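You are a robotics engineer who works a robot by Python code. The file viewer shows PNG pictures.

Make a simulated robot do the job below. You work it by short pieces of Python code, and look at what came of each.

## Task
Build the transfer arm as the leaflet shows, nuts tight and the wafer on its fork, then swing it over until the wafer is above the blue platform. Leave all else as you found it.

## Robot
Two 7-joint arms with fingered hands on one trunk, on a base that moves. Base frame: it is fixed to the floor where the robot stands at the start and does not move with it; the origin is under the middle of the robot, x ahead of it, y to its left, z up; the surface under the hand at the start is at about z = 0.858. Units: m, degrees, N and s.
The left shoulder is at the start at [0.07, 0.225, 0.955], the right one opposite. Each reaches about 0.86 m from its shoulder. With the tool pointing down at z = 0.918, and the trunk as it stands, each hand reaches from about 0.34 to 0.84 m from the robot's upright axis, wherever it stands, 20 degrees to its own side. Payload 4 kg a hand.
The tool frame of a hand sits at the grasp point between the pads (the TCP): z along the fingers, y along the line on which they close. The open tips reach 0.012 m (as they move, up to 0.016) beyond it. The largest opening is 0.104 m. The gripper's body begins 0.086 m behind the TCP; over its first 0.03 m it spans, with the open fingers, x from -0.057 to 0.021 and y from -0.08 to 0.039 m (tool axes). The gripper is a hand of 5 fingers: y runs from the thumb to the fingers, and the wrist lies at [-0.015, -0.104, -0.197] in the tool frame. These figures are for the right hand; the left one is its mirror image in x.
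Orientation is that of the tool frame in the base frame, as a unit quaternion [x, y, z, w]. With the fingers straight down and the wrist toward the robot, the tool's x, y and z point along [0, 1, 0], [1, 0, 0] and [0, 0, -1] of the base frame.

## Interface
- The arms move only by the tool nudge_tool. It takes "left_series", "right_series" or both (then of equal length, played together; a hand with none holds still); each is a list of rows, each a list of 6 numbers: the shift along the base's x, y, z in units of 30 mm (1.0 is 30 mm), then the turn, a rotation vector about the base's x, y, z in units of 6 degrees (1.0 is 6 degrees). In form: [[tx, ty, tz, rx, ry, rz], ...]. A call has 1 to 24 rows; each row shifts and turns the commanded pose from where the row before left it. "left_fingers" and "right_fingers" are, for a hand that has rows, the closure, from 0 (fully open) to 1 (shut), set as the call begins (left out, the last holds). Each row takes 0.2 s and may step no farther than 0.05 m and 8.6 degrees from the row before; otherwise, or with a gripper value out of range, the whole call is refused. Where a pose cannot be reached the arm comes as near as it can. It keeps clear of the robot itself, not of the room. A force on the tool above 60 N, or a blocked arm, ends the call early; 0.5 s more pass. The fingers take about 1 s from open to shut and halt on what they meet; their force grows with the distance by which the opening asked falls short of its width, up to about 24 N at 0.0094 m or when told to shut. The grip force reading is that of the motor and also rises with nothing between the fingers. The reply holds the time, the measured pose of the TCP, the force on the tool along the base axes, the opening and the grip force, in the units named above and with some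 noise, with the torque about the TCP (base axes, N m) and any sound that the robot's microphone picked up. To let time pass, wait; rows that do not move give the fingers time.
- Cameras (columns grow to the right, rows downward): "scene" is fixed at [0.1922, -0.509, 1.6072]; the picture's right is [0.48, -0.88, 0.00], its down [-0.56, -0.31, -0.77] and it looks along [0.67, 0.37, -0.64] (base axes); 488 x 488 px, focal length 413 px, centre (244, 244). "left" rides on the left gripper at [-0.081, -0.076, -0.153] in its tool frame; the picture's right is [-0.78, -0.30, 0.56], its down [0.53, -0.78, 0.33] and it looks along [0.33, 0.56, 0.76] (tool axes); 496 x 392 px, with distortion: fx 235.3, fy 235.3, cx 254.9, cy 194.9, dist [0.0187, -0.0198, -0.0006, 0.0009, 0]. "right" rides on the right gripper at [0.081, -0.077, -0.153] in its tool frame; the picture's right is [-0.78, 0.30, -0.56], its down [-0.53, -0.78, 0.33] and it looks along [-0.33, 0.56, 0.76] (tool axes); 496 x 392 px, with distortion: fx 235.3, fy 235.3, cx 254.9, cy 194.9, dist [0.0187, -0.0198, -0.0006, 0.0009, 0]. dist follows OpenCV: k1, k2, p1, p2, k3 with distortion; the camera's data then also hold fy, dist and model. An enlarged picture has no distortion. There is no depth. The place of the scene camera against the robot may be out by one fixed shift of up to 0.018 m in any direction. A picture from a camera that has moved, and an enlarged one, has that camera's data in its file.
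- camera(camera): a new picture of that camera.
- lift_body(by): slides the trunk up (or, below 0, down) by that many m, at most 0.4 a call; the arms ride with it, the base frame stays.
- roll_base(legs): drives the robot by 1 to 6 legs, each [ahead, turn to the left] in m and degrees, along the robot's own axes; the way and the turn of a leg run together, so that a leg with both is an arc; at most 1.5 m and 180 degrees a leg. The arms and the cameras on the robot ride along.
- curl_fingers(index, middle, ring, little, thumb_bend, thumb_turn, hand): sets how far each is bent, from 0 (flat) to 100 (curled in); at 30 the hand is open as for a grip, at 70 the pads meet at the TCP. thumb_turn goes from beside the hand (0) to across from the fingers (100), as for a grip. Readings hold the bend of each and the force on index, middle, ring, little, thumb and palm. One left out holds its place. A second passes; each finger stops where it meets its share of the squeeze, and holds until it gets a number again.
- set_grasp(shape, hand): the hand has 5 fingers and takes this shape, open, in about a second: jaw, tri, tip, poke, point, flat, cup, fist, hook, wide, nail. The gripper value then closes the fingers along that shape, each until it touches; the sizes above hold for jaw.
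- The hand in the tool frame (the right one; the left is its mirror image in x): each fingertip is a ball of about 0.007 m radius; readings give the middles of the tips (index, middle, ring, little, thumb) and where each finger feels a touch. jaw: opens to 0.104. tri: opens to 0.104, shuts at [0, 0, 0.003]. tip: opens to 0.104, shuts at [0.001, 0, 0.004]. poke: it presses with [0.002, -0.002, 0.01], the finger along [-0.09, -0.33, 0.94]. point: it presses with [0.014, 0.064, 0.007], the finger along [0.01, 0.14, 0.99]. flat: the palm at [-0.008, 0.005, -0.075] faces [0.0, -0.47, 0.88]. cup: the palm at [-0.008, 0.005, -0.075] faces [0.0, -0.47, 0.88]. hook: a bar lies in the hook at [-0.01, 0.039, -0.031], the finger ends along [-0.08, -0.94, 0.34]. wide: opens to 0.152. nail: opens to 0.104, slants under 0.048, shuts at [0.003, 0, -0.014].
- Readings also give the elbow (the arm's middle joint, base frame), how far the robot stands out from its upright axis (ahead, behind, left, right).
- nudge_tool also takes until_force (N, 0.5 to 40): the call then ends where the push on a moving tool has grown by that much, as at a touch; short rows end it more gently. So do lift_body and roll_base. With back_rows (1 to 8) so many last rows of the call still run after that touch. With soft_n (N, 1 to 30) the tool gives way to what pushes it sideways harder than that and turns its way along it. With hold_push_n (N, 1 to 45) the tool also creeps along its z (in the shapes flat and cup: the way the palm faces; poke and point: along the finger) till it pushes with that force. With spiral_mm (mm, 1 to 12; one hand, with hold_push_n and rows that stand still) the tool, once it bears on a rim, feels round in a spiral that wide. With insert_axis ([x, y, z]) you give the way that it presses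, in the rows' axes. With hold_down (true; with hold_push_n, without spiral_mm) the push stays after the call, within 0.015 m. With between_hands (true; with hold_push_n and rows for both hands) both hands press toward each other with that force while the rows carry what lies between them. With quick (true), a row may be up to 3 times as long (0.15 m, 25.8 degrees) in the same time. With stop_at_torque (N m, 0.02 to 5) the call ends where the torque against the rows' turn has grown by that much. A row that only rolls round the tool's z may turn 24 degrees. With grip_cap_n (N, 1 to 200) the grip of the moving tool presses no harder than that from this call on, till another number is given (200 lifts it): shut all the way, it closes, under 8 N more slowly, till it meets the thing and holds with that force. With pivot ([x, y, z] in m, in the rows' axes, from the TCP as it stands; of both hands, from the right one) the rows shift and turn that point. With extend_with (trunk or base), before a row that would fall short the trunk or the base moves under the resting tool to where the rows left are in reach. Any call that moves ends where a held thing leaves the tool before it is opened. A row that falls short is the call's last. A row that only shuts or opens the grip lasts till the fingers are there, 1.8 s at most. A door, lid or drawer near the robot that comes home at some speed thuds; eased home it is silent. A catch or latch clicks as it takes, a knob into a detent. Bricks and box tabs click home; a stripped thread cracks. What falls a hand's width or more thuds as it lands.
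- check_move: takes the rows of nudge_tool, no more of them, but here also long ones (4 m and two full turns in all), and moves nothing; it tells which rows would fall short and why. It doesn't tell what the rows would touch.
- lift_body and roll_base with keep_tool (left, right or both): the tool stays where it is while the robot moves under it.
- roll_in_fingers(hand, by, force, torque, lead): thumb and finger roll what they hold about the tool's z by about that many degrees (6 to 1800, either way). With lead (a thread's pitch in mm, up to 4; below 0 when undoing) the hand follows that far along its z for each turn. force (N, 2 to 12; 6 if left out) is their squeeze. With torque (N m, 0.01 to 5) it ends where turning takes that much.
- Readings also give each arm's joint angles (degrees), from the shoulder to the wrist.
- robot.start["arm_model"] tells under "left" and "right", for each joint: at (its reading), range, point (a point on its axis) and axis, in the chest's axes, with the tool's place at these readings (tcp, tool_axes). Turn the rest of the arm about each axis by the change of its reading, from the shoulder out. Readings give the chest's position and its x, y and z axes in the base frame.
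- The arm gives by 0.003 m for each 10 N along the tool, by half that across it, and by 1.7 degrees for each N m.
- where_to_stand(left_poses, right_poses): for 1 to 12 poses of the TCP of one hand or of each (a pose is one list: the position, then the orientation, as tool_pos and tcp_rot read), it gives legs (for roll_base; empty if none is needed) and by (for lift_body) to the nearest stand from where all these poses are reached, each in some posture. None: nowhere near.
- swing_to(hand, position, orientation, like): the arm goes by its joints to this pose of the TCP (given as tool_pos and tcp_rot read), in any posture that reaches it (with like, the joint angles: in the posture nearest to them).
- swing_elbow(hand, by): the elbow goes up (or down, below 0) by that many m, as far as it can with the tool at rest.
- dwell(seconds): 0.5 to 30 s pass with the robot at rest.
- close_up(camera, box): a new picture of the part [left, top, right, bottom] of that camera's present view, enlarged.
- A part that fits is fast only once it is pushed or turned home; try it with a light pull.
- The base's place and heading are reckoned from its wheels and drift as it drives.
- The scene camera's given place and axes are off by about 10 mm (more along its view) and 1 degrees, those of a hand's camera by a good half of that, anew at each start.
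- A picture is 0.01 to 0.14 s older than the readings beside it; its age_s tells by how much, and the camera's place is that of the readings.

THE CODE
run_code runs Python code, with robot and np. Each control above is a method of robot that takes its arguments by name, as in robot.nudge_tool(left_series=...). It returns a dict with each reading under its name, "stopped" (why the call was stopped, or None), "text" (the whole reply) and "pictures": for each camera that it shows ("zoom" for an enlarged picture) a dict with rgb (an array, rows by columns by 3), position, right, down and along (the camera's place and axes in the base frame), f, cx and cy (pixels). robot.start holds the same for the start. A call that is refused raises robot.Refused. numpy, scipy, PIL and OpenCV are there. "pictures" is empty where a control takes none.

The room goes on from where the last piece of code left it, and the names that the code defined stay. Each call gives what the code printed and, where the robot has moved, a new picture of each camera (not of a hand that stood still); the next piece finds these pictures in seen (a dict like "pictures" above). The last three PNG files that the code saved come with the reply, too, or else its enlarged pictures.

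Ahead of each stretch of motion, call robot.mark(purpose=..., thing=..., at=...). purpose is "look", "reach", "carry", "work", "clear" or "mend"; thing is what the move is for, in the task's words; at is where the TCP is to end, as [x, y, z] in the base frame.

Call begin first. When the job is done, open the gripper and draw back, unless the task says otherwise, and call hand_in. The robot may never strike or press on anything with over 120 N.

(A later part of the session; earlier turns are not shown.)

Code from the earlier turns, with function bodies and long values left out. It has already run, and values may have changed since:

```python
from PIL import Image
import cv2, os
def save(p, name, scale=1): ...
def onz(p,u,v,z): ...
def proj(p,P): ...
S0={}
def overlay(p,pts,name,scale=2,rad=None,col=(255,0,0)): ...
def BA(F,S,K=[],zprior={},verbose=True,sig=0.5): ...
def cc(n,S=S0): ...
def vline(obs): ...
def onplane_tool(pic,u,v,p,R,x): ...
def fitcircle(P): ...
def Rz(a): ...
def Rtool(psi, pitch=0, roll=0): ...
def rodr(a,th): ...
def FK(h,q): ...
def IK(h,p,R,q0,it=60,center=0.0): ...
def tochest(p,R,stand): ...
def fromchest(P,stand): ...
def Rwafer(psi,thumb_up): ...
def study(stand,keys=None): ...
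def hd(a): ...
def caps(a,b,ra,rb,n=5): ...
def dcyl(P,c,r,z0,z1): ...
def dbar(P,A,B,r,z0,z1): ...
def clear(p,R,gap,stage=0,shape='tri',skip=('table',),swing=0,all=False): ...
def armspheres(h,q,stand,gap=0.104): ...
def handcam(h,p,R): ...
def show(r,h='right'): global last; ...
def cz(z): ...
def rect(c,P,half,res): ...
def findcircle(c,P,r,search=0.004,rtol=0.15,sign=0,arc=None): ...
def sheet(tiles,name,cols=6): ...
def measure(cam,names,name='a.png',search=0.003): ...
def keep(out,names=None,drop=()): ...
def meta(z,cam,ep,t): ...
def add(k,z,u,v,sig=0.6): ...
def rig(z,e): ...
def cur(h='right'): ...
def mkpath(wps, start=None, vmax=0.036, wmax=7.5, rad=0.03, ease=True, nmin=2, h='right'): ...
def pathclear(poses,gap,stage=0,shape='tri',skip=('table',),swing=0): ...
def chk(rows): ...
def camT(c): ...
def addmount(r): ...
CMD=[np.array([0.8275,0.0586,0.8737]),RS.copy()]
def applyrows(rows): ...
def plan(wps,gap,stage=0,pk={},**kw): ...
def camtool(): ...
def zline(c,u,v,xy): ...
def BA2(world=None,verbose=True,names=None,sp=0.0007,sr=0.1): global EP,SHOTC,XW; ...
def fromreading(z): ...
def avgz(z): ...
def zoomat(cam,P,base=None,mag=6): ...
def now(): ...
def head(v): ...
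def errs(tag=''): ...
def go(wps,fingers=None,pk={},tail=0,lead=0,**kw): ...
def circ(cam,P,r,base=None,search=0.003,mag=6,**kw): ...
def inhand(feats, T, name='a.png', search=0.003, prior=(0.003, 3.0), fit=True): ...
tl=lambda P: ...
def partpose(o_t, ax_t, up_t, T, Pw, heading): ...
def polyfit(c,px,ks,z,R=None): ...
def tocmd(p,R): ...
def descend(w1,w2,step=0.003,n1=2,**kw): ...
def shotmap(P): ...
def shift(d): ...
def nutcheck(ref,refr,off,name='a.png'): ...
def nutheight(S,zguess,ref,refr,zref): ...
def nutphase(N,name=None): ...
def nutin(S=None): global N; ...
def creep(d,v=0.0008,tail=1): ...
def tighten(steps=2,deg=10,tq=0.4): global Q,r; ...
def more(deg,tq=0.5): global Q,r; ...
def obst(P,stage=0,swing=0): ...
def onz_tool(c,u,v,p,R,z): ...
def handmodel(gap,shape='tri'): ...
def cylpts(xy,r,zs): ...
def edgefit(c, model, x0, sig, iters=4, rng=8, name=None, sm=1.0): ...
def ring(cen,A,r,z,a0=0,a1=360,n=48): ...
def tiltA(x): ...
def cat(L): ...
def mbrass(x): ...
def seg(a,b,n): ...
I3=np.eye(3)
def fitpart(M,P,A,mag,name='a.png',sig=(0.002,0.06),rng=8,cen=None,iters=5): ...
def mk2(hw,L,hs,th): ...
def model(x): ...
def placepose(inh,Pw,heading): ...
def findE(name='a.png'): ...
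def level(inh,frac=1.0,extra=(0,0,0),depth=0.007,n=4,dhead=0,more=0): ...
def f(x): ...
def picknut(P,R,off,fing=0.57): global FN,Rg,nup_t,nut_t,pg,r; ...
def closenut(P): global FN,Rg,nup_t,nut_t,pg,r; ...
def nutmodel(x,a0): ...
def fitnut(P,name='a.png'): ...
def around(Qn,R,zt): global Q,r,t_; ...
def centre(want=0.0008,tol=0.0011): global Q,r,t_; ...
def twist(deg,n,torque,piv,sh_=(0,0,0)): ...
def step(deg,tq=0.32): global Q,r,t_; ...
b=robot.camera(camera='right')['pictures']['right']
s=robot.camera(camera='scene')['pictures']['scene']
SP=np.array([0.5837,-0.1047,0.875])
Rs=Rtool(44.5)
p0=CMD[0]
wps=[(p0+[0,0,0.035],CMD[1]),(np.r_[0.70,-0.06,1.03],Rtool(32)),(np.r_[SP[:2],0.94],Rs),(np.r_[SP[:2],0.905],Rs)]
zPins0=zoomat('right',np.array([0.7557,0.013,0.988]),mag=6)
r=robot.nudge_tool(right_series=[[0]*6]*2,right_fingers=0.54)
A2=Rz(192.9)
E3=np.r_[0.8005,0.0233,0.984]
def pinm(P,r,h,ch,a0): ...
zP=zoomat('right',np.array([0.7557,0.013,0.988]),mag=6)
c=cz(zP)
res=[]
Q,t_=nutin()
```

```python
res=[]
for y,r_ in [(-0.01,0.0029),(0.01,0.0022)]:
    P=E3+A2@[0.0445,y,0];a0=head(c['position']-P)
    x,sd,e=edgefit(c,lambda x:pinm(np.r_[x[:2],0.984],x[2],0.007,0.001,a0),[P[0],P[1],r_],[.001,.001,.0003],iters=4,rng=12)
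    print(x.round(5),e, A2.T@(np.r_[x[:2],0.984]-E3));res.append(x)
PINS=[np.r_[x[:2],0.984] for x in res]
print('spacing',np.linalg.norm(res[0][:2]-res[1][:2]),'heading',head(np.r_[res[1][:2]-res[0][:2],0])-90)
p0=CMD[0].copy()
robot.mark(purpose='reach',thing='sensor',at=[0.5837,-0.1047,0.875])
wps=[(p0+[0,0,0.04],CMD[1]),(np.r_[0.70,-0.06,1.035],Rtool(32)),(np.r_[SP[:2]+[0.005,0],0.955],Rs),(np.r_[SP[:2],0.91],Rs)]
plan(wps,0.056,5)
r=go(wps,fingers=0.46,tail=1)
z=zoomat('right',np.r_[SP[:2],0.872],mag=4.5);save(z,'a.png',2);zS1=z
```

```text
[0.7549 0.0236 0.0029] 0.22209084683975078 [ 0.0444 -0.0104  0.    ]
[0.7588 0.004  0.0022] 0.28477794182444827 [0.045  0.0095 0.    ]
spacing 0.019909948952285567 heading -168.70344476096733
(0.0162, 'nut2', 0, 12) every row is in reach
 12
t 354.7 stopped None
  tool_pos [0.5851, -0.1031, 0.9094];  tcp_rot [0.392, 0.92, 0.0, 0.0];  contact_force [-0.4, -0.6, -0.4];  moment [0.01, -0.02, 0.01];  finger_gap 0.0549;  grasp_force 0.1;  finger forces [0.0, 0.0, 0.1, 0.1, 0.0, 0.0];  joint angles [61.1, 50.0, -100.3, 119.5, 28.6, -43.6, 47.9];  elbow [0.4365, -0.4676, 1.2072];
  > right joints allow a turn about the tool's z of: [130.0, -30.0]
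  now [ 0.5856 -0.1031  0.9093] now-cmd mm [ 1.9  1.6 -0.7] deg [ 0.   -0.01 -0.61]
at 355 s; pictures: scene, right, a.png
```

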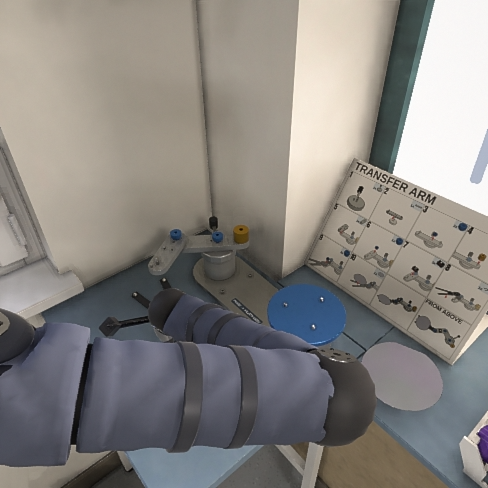

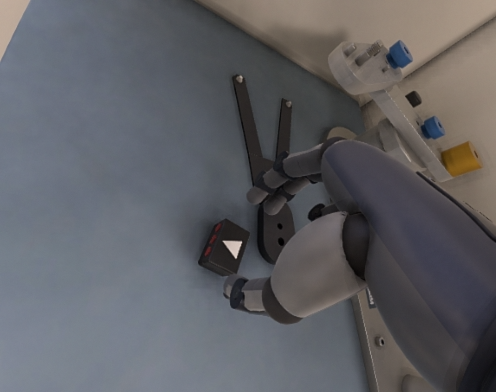

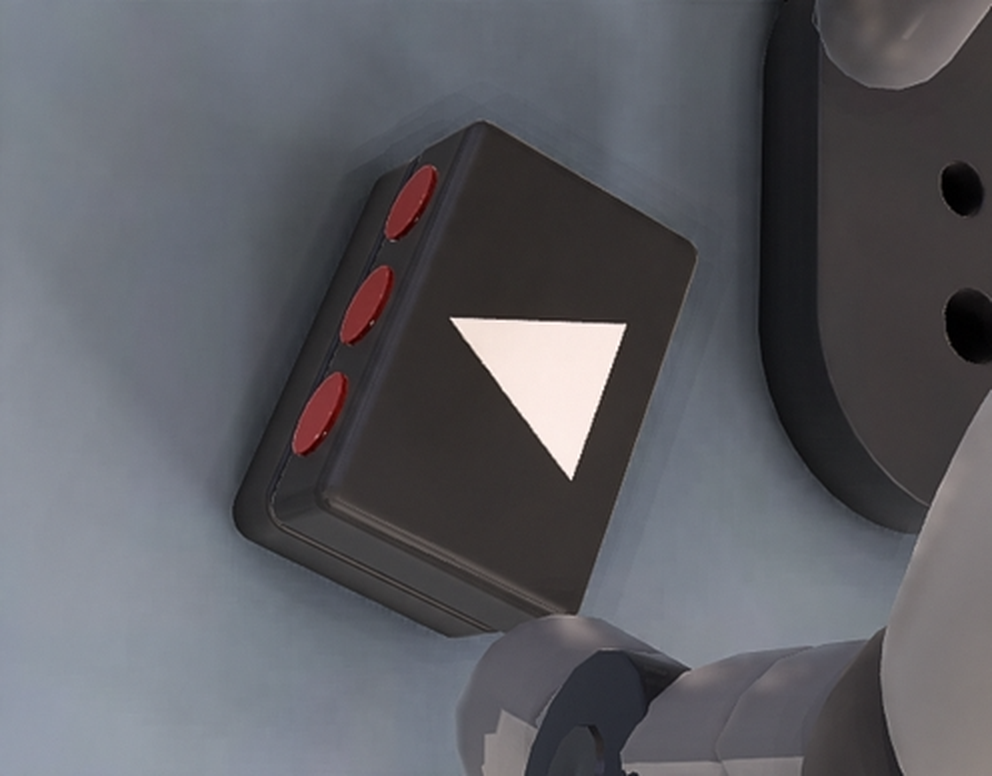

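```python
c=cz(zS1)
As=Rz(134.5)
def sf(u,v,z): 
    P=onz(c,u/2,v/2,z);return P,(As.T@(P-np.r_[SP[:2],0]))[:2]*1000
for nm,(u,v,zz) in dict(tip=(450,318,0.881),bR=(627,324,0.881),bL=(572,480,0.881),c1=(484,121,0.880),c2=(699,248,0.880),c3=(577,613,0.880),c4=(322,500,0.880),b1=(375,180,0.858),b4=(234,525,0.858),b3=(452,637,0.858),m4=(270,515,0.869)).items():
    print(nm,*sf(u,v,zz))
def rot_ortho(c,P,A,half=0.03,res=0.0001):
    s=np.arange(half,-half,-res);X,Y=np.meshgrid(s,s,indexing='ij');Q=P+X[...,None]*A[:,0]+Y[...,None]*A[:,1]
    uv=proj(c,Q.reshape(-1,3)).reshape(len(s),len(s),2).astype(np.float32)-0.5
    im=cv2.remap(c['rgb'],uv[...,0],uv[...,1],cv2.INTER_CUBIC);im=(255*(im/255.)**0.6).astype(np.uint8);ov=im.copy()
    for k in np.arange(-half,half+1e-9,0.005):
        i=int(round((half-k)/res));cv2.line(ov,(0,i),(len(s),i),(255,255,0),1);cv2.line(ov,(i,0),(i,len(s)),(255,255,0),1)
        cv2.putText(im,'%d'%round(k*1000),(2,i-2),0,0.4,(255,255,0),1);cv2.putText(im,'%d'%round(k*1000),(i+2,12),0,0.4,(255,255,0),1)
    return cv2.addWeighted(im,0.8,ov,0.2,0)
Image.fromarray(np.hstack([rot_ortho(c,np.r_[SP[:2],0.881],As),rot_ortho(c,np.r_[SP[:2],0.858],As)])).save('a.png')
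print(c['position'],As.T@(c['position']-SP))
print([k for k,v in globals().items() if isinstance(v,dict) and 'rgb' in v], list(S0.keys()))
```

```text
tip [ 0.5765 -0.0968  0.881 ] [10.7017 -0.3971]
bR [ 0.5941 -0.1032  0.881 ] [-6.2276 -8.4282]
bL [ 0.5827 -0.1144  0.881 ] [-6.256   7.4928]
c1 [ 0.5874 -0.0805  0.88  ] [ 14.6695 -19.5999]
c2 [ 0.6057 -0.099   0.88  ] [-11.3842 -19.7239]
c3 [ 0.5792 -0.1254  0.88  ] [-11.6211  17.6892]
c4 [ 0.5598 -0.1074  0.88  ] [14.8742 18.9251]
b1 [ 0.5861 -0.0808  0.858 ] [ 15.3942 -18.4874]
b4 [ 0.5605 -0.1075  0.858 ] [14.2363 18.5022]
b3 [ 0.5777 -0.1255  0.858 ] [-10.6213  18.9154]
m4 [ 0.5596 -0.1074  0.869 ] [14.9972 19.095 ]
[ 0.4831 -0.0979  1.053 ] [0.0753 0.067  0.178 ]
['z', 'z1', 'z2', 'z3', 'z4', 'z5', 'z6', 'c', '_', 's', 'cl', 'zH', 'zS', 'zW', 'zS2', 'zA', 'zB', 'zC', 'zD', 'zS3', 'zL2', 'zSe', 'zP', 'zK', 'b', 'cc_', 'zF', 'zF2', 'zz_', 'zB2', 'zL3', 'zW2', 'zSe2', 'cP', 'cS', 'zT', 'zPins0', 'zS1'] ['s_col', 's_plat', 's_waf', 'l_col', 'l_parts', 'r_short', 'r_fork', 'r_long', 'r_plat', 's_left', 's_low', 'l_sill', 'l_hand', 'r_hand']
at 355 s; pictures: a.png
```

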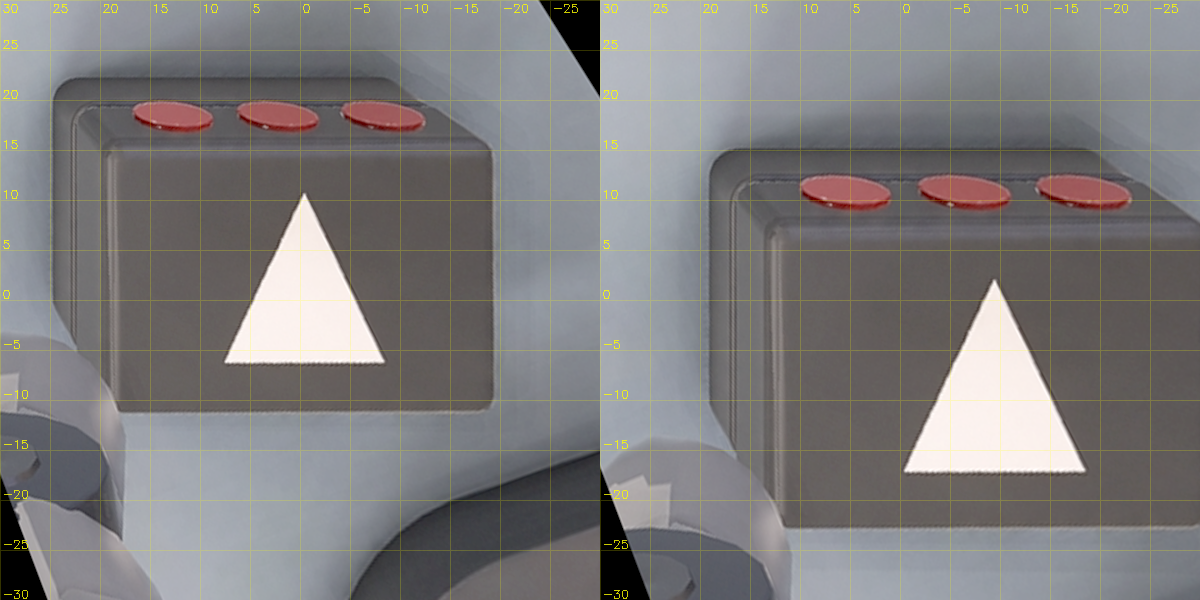

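```python
AX=np.array([[0,1,0],[0,0,1],[1,0,0.]]).T  # ring axes: normal along +x
def mks(q):
    tx,bx,by,xb,yr,xf,yl,lx,lz=q;h=0.023
    L=[seg([tx-0.001,0.00047,h],[bx+0.001,by-0.00047,h],14),seg([tx-0.001,-0.00047,h],[bx+0.001,-by+0.00047,h],14),seg([bx,-by+0.001,h],[bx,by-0.001,h],14),
       seg([xb,-0.016,h-0.0004],[xb,0.012,h-0.0004],14),seg([-0.010,yr,h-0.0004],[0.010,yr,h-0.0004],12),
       seg([xf,-0.016,0.0003],[xf,0.016,0.0003],18),seg([-0.006,yl,0.0003],[0.010,yl,0.0003],10)]
    for y in (-0.0102,0,0.0102): L.append(ring(np.array([lx,y,lz]),AX,0.004,0,180,360,n=10))
    return cat(L)
Ps=np.r_[SP[:2],0.858]+As@[0.0019,-0.0004,0]
q0=np.array([0.0088,-0.0081,0.008,-0.0132,-0.0191,0.0133,0.0193,0.014,0.0155])
def model(x):
    B=Rz(134.5+np.degrees(x[9]));M=mks(x[:9]);return Ps+M[0]@B.T,M[1]@B.T
x,sd,e=edgefit(c,model,np.r_[q0,0],[.0005]*8+[.002,0.02],iters=5,rng=7,name='a.png');print((x[:9]*1000).round(2),np.degrees(x[9]),e)
MS=mks(x[:9]);As=Rz(134.5+np.degrees(x[9]));print(Ps)
```

```text
[  9.    -8.15   8.05 -13.21 -19.06  13.48  19.64  14.58  16.36] 0.2565997574764299 0.23375948492058526
[ 0.5827 -0.1031  0.858 ]
at 355 s; pictures: a.png
```

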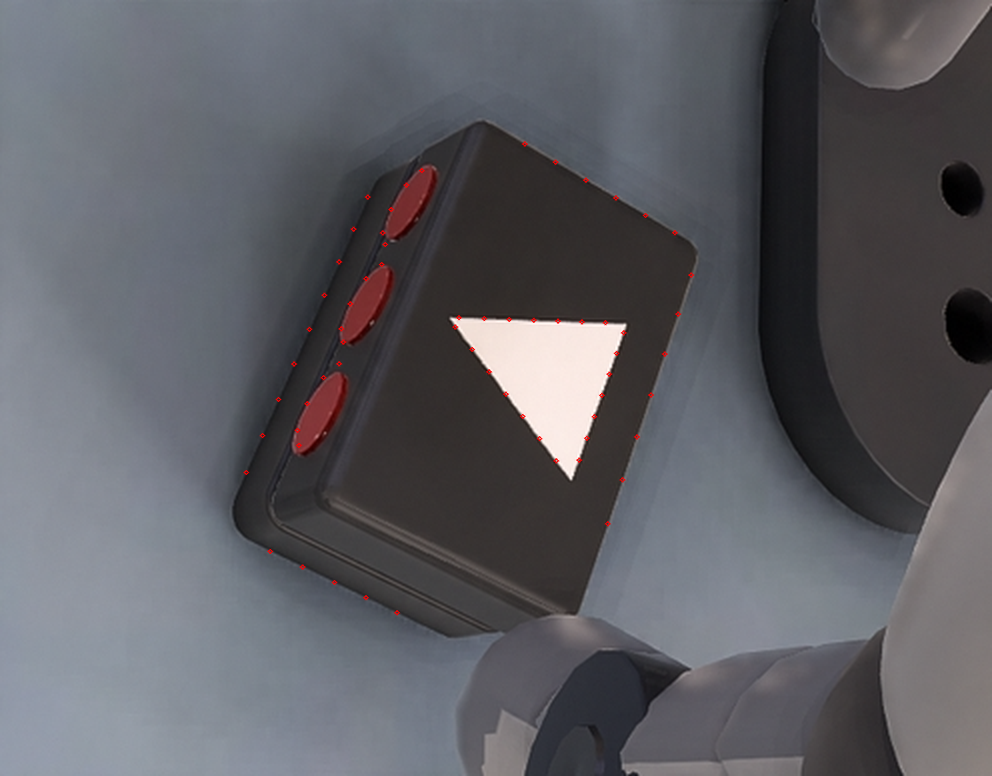

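```python
Rs=Rtool(44.75)
tg=np.r_[Ps[:2],0.875]
w=tocmd(tg,Rs)
r=go([(w[0]+[0,0,0.02],w[1]),w],pk=dict(vmax=0.014),until_force=6)
inh=fitpart(MS,Ps,As,4.5);print(inh[0],head(inh[1][:,0]))
```

```text
t 356.5 stopped None
  tool_pos [0.5804, -0.1044, 0.8754];  tcp_rot [0.384, 0.923, 0.001, 0.0];  contact_force [-0.1, -0.6, -0.5];  moment [0.01, 0.0, -0.01];  finger_gap 0.0549;  grasp_force 0.2;  finger forces [0.0, 0.0, 0.0, 0.0, 0.0, 0.0];  joint angles [56.8, 48.7, -100.6, 115.3, 24.6, -40.1, 47.7];  elbow [0.4278, -0.4629, 1.1957];
  > right joints allow a turn about the tool's z of: [130.0, -30.0]
  now [ 0.5808 -0.1042  0.8758] now-cmd mm [-0.   0.5  0.1] deg [ 0.03  0.02 -0.51]
part at [ 0.5825 -0.1035  0.8574] heading 134.75 up [-0.12  0.06] sd [0.09 0.05 0.13] [0.17 0.16 0.13] err 0.26
[-0.0007  0.0017  0.0184] 0.10342796120965117
at 356 s; pictures: scene, right, a.png
```

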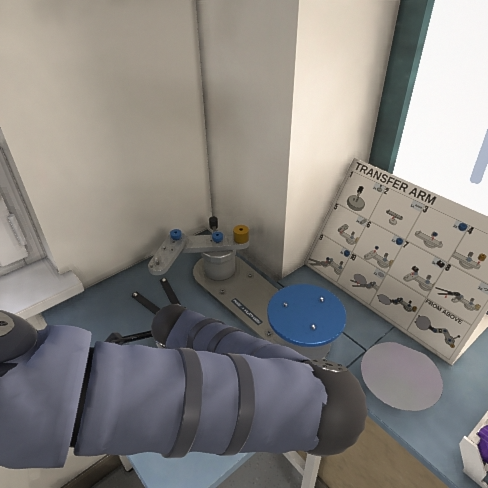

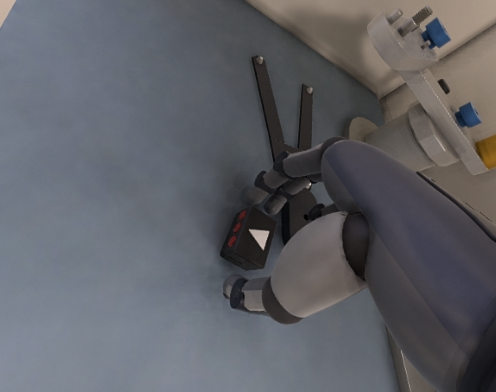

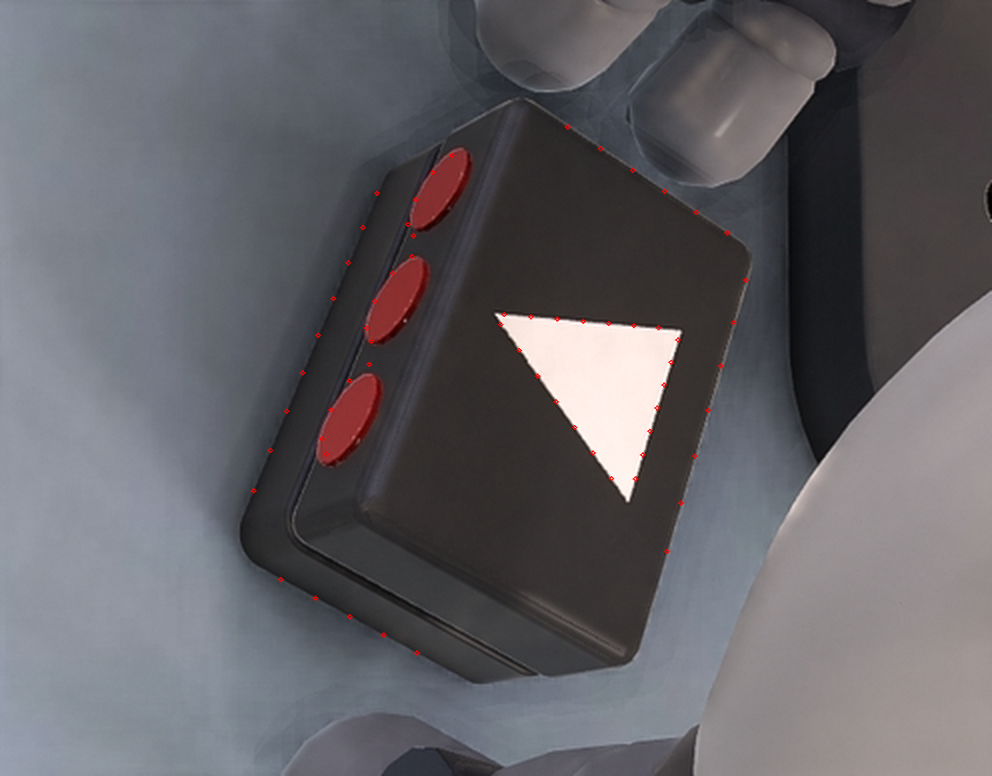

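```python
r=robot.nudge_tool(right_series=[[0]*6],right_fingers=1.0,grip_cap_n=15);show(r);print(r['right_fingertips']);errs()
inh=fitpart(MS,Ps,As,4.5);print(inh[0],head(inh[1][:,0]))
PT=np.r_[(PINS[0]+PINS[1])[:2]/2,0.984];print(PT)
pp,Rp=placepose(inh,PT,192.3);print(pp,head(Rp[:,1]))
wps=[(CMD[0]+[0,0,0.05],CMD[1]),(np.r_[0.64,-0.06,1.055],Rtool(70)),(pp+[-0.005,-0.004,0.05],Rp),(pp+[0,0,0.02],Rp)]
plan(wps,0.038,5)
print(clear(pp,Rp,0.056,5,all=True))
```

```text
t 357.8 stopped None
  tool_pos [0.5805, -0.1045, 0.8757];  tcp_rot [0.384, 0.923, 0.0, 0.001];  contact_force [0.3, -0.2, -0.3];  moment [-0.01, 0.01, 0.02];  finger_gap 0.0348;  grasp_force 15.0;  finger forces [6.1, 4.0, 0.0, 0.1, 10.1, 0.0];  joint angles [56.8, 48.8, -100.6, 115.4, 24.6, -40.1, 47.7];  elbow [0.4278, -0.4629, 1.1957];
  > right joints allow a turn about the tool's z of: [130.0, -30.0]
[[0.009, 0.0228, 0.0041], [-0.0095, 0.0236, 0.0039], [-0.0253, -0.0064, -0.0587], [-0.0363, -0.0073, -0.0634], [-0.0001, -0.0274, 0.0031]]
  now [ 0.5808 -0.1042  0.8761] now-cmd mm [0.  0.4 0.4] deg [-0.04 -0.03 -0.51]
part at [ 0.5831 -0.1036  0.8573] heading 136.91 up [-0.18 -0.17] sd [0.11 0.08 0.23] [0.39 0.5  0.3 ] err 0.29
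[-0.0012  0.0021  0.0188] -2.0518320109388233
[0.7568 0.0138 0.984 ]
[0.756  0.0116 1.0028] 100.24814587110482
(0.0264, 'nut2', 11, 12) every row is in reach
 12
{'link1': 0.031, 'link2': 0.01, 'nut2': 0.027}
at 358 s; pictures: scene, right, a.png
```

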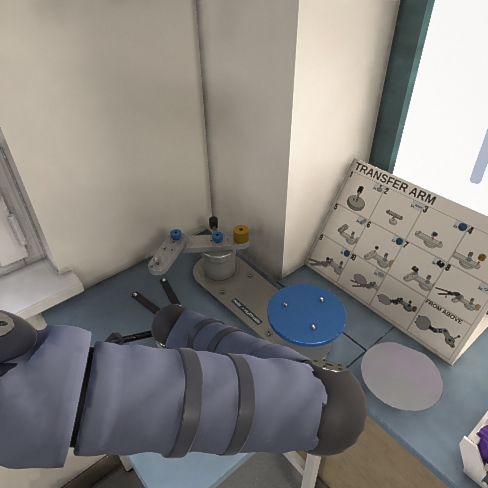

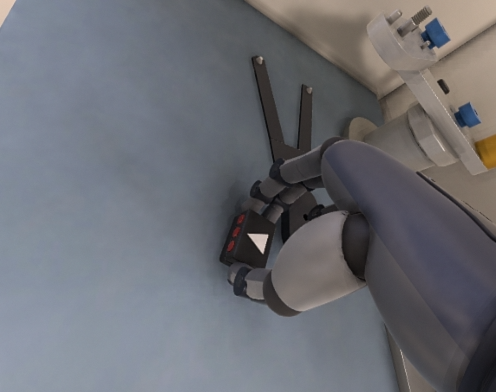

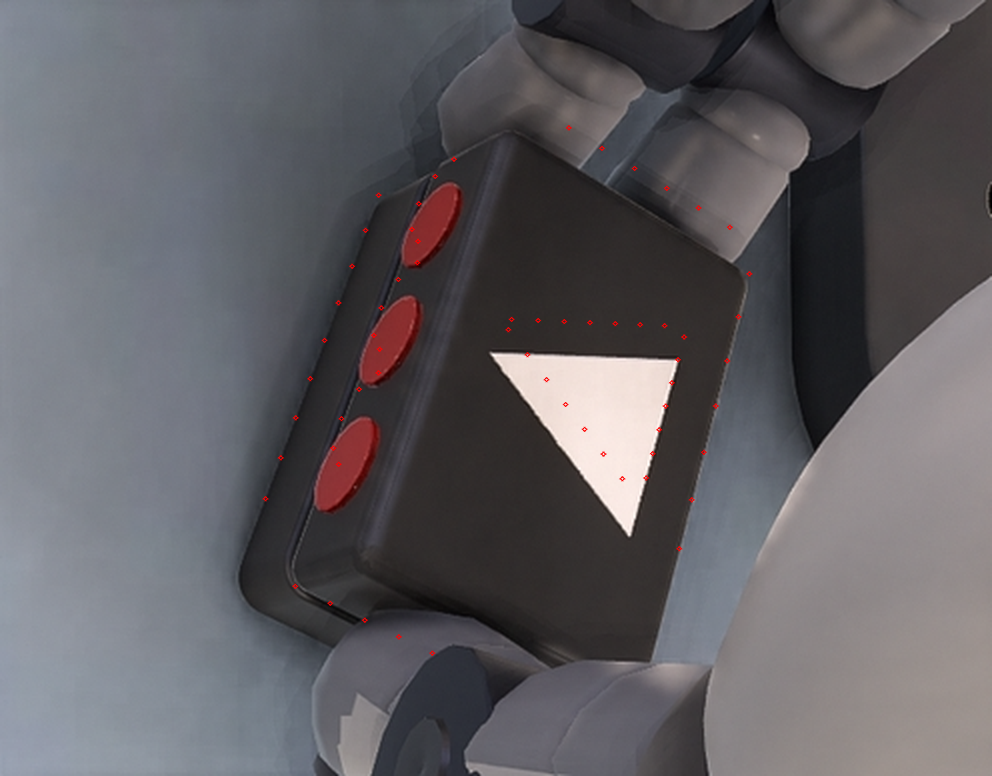

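```python
keepi=~((MS[0][:,1]>0.019)&(MS[0][:,0]<0.008))
MS2=(MS[0][keepi],MS[1][keepi])
Ps2=Ps+As@[0,0.0034,-0.0005]
inh=fitpart(MS2,Ps2,Rz(136.9),4.5,rng=10,iters=6);print(inh[0],head(inh[1][:,0]))
pp,Rp=placepose(inh,PT,192.3);print(pp,head(Rp[:,1]))
wps=[(CMD[0]+[0,0,0.05],CMD[1]),(np.r_[0.64,-0.06,1.055],Rtool(70)),(pp+[-0.005,-0.004,0.05],Rp),(pp+[0,0,0.02],Rp)]
plan(wps,0.038,5)
```

```text
part at [ 0.5806 -0.106   0.8579] heading 136.81 up [-0.43  0.28] sd [0.13 0.07 0.18] [0.22 0.19 0.16] err 0.27
[-0.0011 -0.0013  0.0182] -1.953723463135257
[0.7556 0.015  1.0022] 100.3463368286172
(0.0273, 'link2', 11, 12) every row is in reach
 12
at 358 s; pictures: scene, a.png
```

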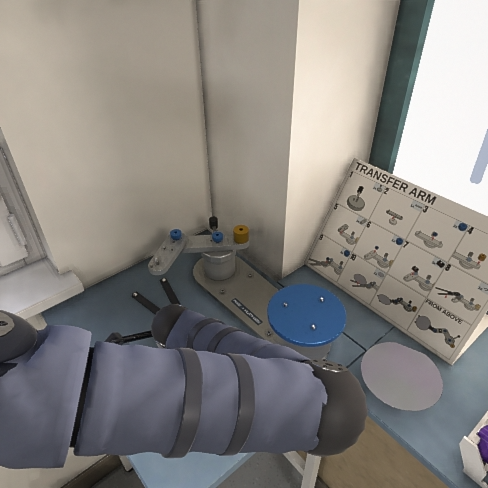

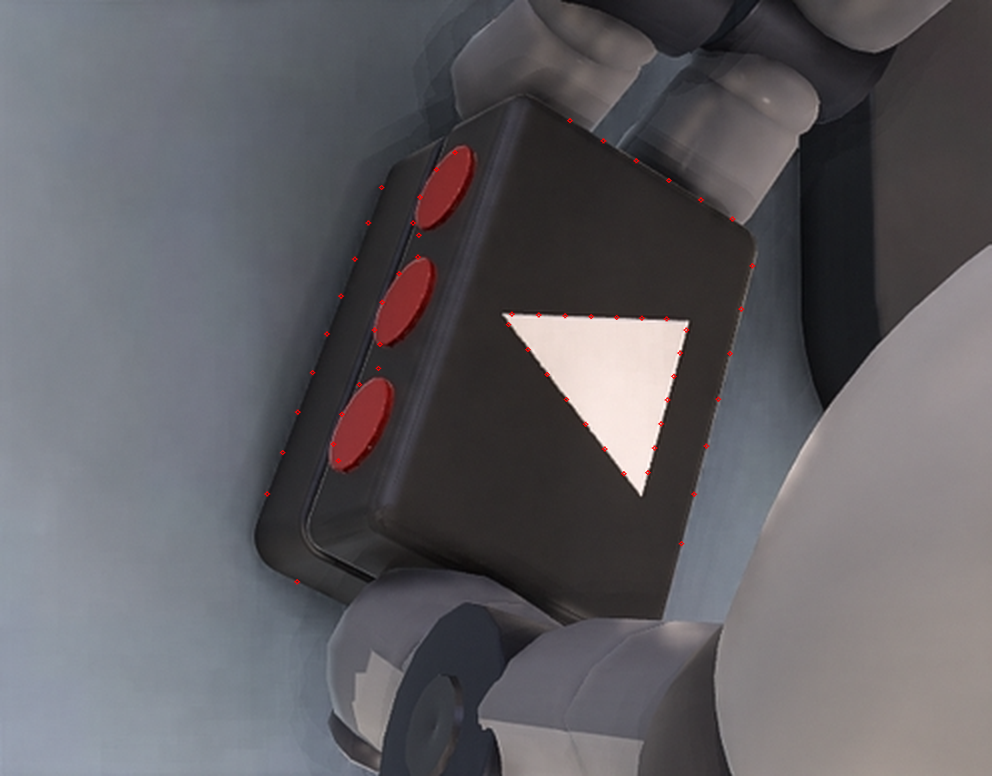

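```python
robot.mark(purpose='carry',thing='sensor',at=pp.round(4).tolist())
CMD0=CMD[0].copy()
wps=[(CMD[0]+[0,0,0.05],CMD[1]),(np.r_[0.64,-0.06,1.055],Rtool(70)),(pp+[-0.004,-0.003,0.05],Rp),(pp+[0,0,0.012],Rp)]
r=go(wps,tail=1)
p,R=now()
inh=fitpart(MS2,p+R@inh[0],R@inh[1],4.5,rng=10,iters=6);print(inh[0],head(inh[1][:,0]))
z=zoomat('right',PT+0.015*hd(193),mag=2.6);save(z,'b.png',2)
```

```text
t 360.9 stopped None
  tool_pos [0.7548, 0.0154, 1.0152];  tcp_rot [-0.085, 0.996, -0.003, -0.006];  contact_force [0.1, 0.3, -0.6];  moment [0.01, 0.04, -0.01];  finger_gap 0.0328;  grasp_force 14.7;  finger forces [8.1, 5.9, 0.1, 0.0, 14.1, 0.0];  joint angles [77.9, 13.5, -89.4, 57.6, 115.0, -63.6, -65.5];  elbow [0.5553, -0.284, 1.261];
  > right joints allow a turn about the tool's z of: [40.0, -30.0]
  now [0.7553 0.015  1.0155] now-cmd mm [-0.4 -0.   1.3] deg [-0.14  0.18 -0.62]
part at [0.7548 0.0127 0.9992] heading -167.68 up [3.61 0.32] sd [0.07 0.16 0.18] [0.31 0.22 0.2 ] err 0.44
[ 0.0007 -0.0021  0.0163] -2.6022069482980323
at 361 s; pictures: scene, right, a.png, b.png
```

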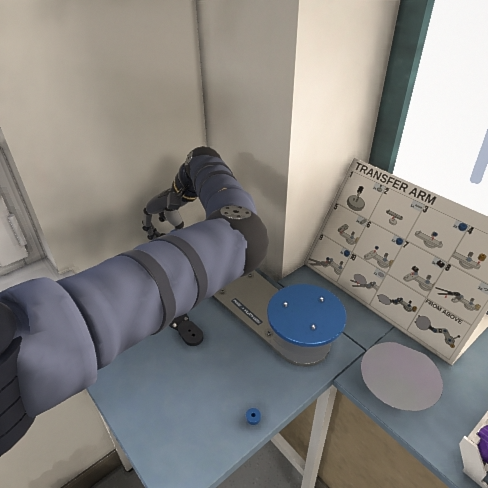

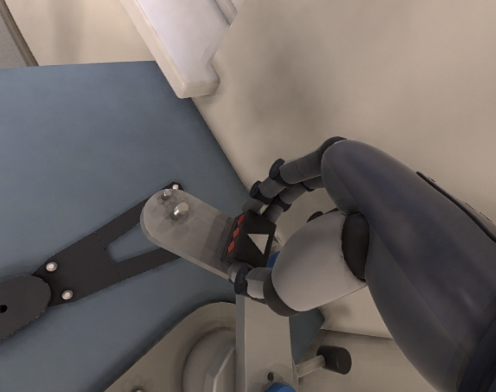

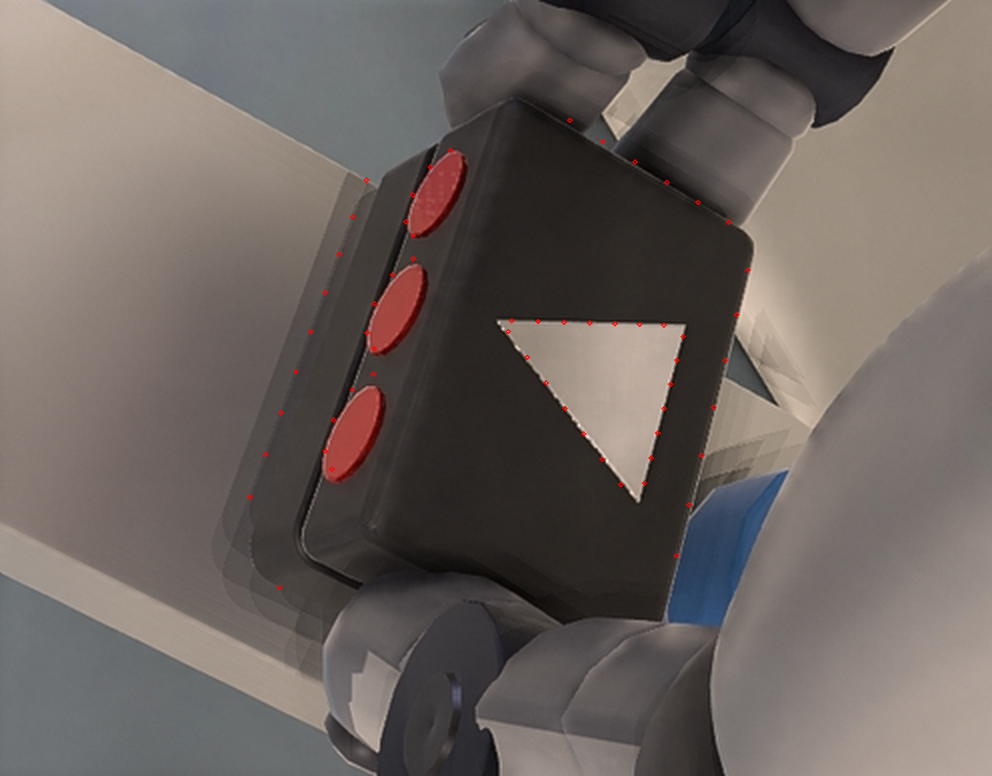

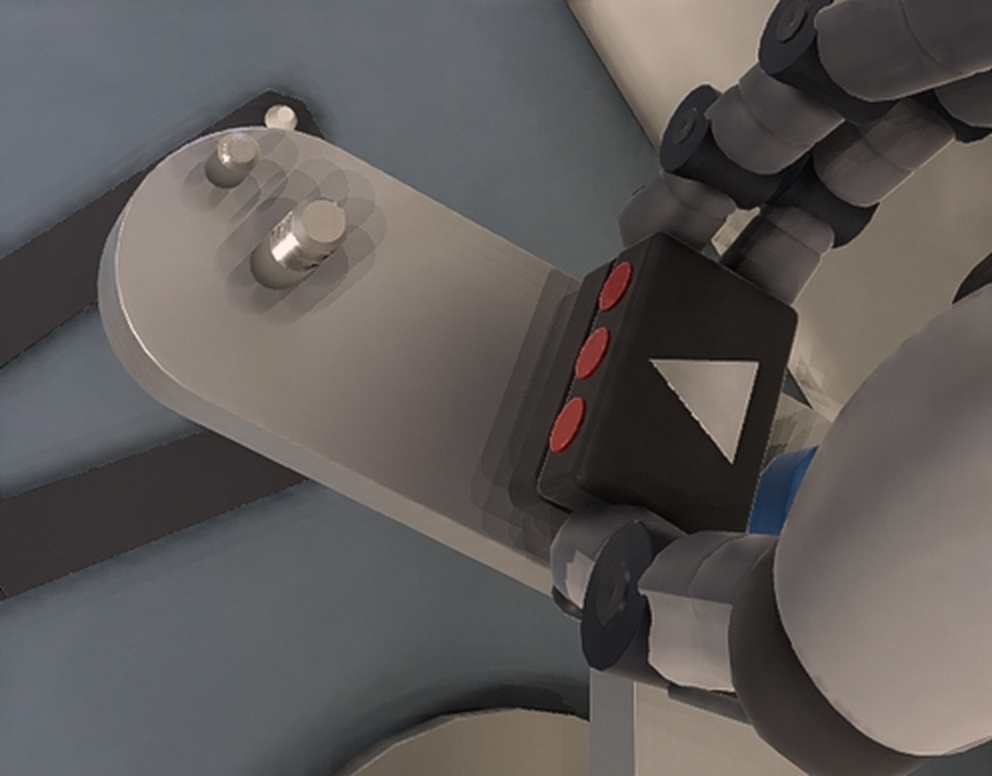

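```python
ki=MS[0][:,2]>0.005
MS3=(MS[0][ki],MS[1][ki])
inh0=(np.array([-0.0011,-0.0013,0.0182]),Rp.T@Rz(192.3))
p,R=now()
inh=fitpart(MS3,p+R@inh0[0],R@inh0[1],4.5,rng=8,iters=6,sig=(0.001,0.02));print(inh[0],head(inh[1][:,0]))
# link model: origin at wrist stud base
def mk3(x):
    hw,hs,pa,pr,hp=x
    Pp=np.r_[pr*np.cos(pa),pr*np.sin(pa),0]
    return cat([seg([-0.04,hw,0],[0,hw,0],14),ring(np.zeros(3),I3,hw,0,-20,90,24),seg([-0.033,-hw,0],[-0.004,-hw,0],12),ring(np.zeros(3),I3,0.0029,hs,n=24),ring(np.zeros(3),I3,0.0039,0,10,150,n=10),ring(Pp,I3,0.0018,hp,n=16)])
S3=E3+A2@[0.1,0,0]
z=zoomat('right',S3+0.012*hd(13),mag=3.6);c=cz(z)
def model(x):
    B=Rz(192.9+np.degrees(x[3]));M=mk3(x[4:]);return S3+x[:3]+M[0]@B.T,M[1]@B.T
x,sd,e=edgefit(c,model,[0,0,0,0,0.022,0.022,np.radians(-36),0.016,0.009],[.002,.002,.0003,0.02,.0005,.002,.05,.0005,.002],iters=6,rng=9,name='b.png');print(S3+x[:3],192.9+np.degrees(x[3]),x[4:],np.degrees(x[6]),sd,e)
```

```text
part at [0.7566 0.0135 0.9977] heading -167.83 up [0.06 0.11] sd [0.19 0.24 0.27] [0.32 0.4  0.22] err 0.31
[-0.0013 -0.0016  0.0178] -2.44128367545957
[0.7031 0.0003 0.984 ] 190.11502513660605 [ 0.0216  0.0244 -0.569   0.0148  0.0084] -32.60247001732381 [0.0001 0.0001 0.0003 0.0022 0.0001 0.0003 0.0566 0.0004 0.0022] 0.29673555863557505
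at 361 s; pictures: a.png, b.png
```

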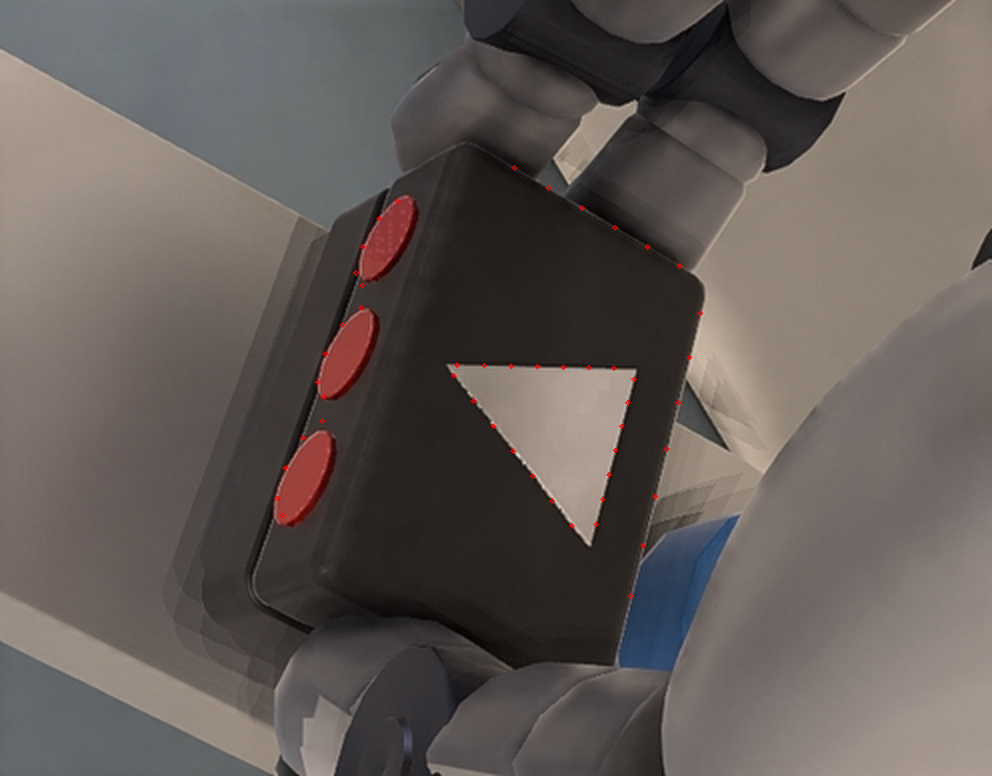

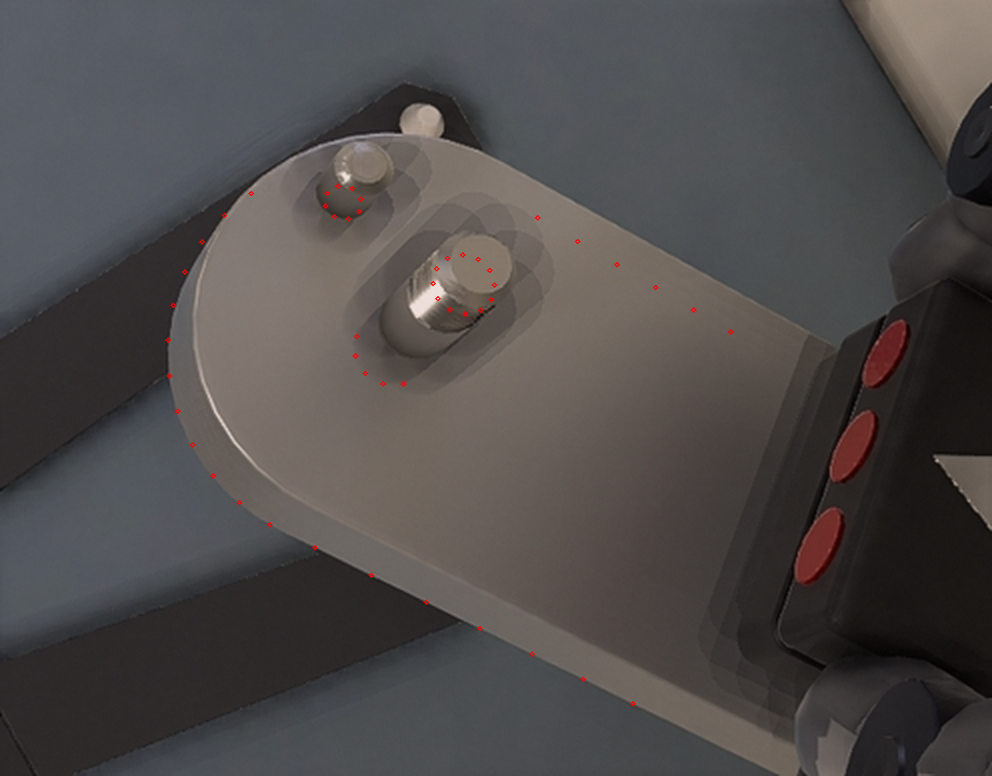

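```python
S3=E3+Rz(190.8)@[0.1,0,0]
def model(x):
    B=Rz(190.8+np.degrees(x[3]));M=mk3(x[4:]);return S3+x[:3]+M[0]@B.T,M[1]@B.T
x,sd,e=edgefit(c,model,[0,0,0,0,0.022,0.023,np.radians(-36),0.016,0.009],[.002,.002,.0003,0.02,.0005,.002,.05,.0005,.002],iters=6,rng=9,name='b.png');print(S3+x[:3],190.8+np.degrees(x[3]),x[4:],np.degrees(x[6]),sd,e)
Sx=S3+x[:3];h2=190.8+np.degrees(x[3]);print('pins mid from here',Sx-0.055*hd(h2),'elbow',Sx-0.1*hd(h2),PT)
```

```text
[0.7032 0.004  0.9841] 190.8479441347113 [ 0.022   0.0221 -0.5934  0.0159  0.0087] -33.99676838068381 [0.     0.0002 0.0004 0.0025 0.0001 0.0002 0.0359 0.0003 0.0014] 0.2657788213129314
pins mid from here [0.7572 0.0143 0.9841] elbow [0.8014 0.0228 0.9841] [0.7568 0.0138 0.984 ]
at 361 s; pictures: b.png
```

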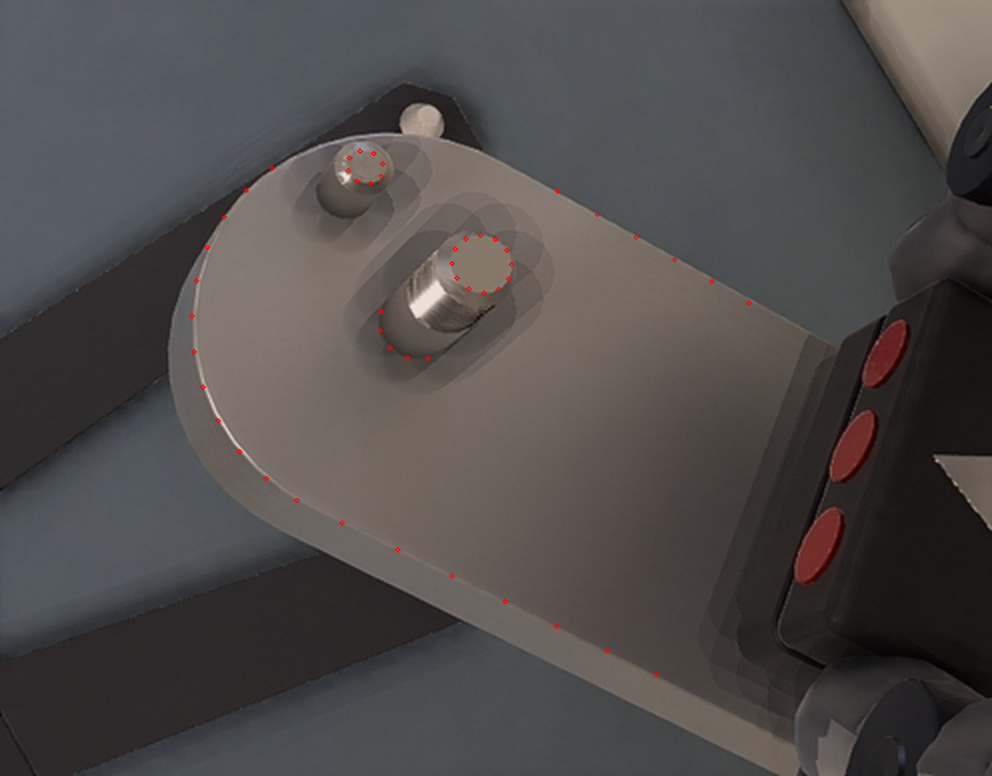

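```python
LK=x[4:].copy();M3=mk3(LK)
def linkfit(name='b.png',M=None):
    global Sx,h2
    M=M3 if M is None else M
    z=zoomat('right',Sx+0.012*hd(13),mag=3.6);c=cz(z)
    def model(x):
        B=Rz(h2+np.degrees(x[3]));return np.r_[Sx[:2],0.984]+x[:3]+M[0]@B.T,M[1]@B.T
    x,sd,e=edgefit(c,model,[0,0,0,0],[.002,.002,.0003,0.01],iters=6,rng=10,name=name)
    Sx=np.r_[Sx[:2],0.984]+x[:3];h2=h2+np.degrees(x[3]);print('stud',Sx,'h %.2f'%h2,'err %.2f'%e)
def senscheck():
    global inh
    p,R=now();inh=fitpart(MS3,p+R@inh[0],R@inh[1],4.5,rng=8,iters=6,sig=(0.001,0.015));linkfit()
    P=p+R@inh[0]+R@inh[1]@[0.0002,0.0002,0];e=Sx-0.055*hd(h2)-P;print('need mm',(e*1000).round(2),'turn',(h2-head((R@inh[1])[:,0]))%360-360*((h2-head((R@inh[1])[:,0]))%360>180));return e
PT=np.array([0.7572,0.0143,0.984])-Rz(191)@[0.0002,0.0002,0]
pp,Rp=placepose(inh,PT+[0,0,0.009],190.9)
w=tocmd(pp,Rp)
r=go([w],pk=dict(vmax=0.002,wmax=0.6,ease=False),tail=1,until_force=3)
e=senscheck()
```

```text
t 362.0 stopped None
  tool_pos [0.7553, 0.0151, 1.009];  tcp_rot [-0.076, 0.997, -0.002, -0.006];  contact_force [0.7, 0.0, -0.8];  moment [0.02, 0.03, 0.0];  finger_gap 0.0328;  grasp_force 15.0;  finger forces [8.3, 5.7, 0.0, 0.1, 14.0, 0.0];  joint angles [77.4, 13.5, -89.5, 57.5, 114.6, -62.7, -64.8];  elbow [0.5545, -0.2848, 1.2594];
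  > right joints allow a turn about the tool's z of: [40.0, -30.0]
  now [0.7552 0.015  1.0095] now-cmd mm [-1.2 -0.9  0. ] deg [-0.15  0.26 -0.37]
part at [0.7564 0.0135 0.992 ] heading -168.66 up [0.18 0.07] sd [0.19 0.23 0.26] [0.32 0.41 0.2 ] err 0.29
stud [0.7023 0.004  0.9827] h 190.92 err 0.29
need mm [-0.03  1.25 -9.25] turn -0.4206743902231551
at 362 s; pictures: scene, right, a.png, b.png
```

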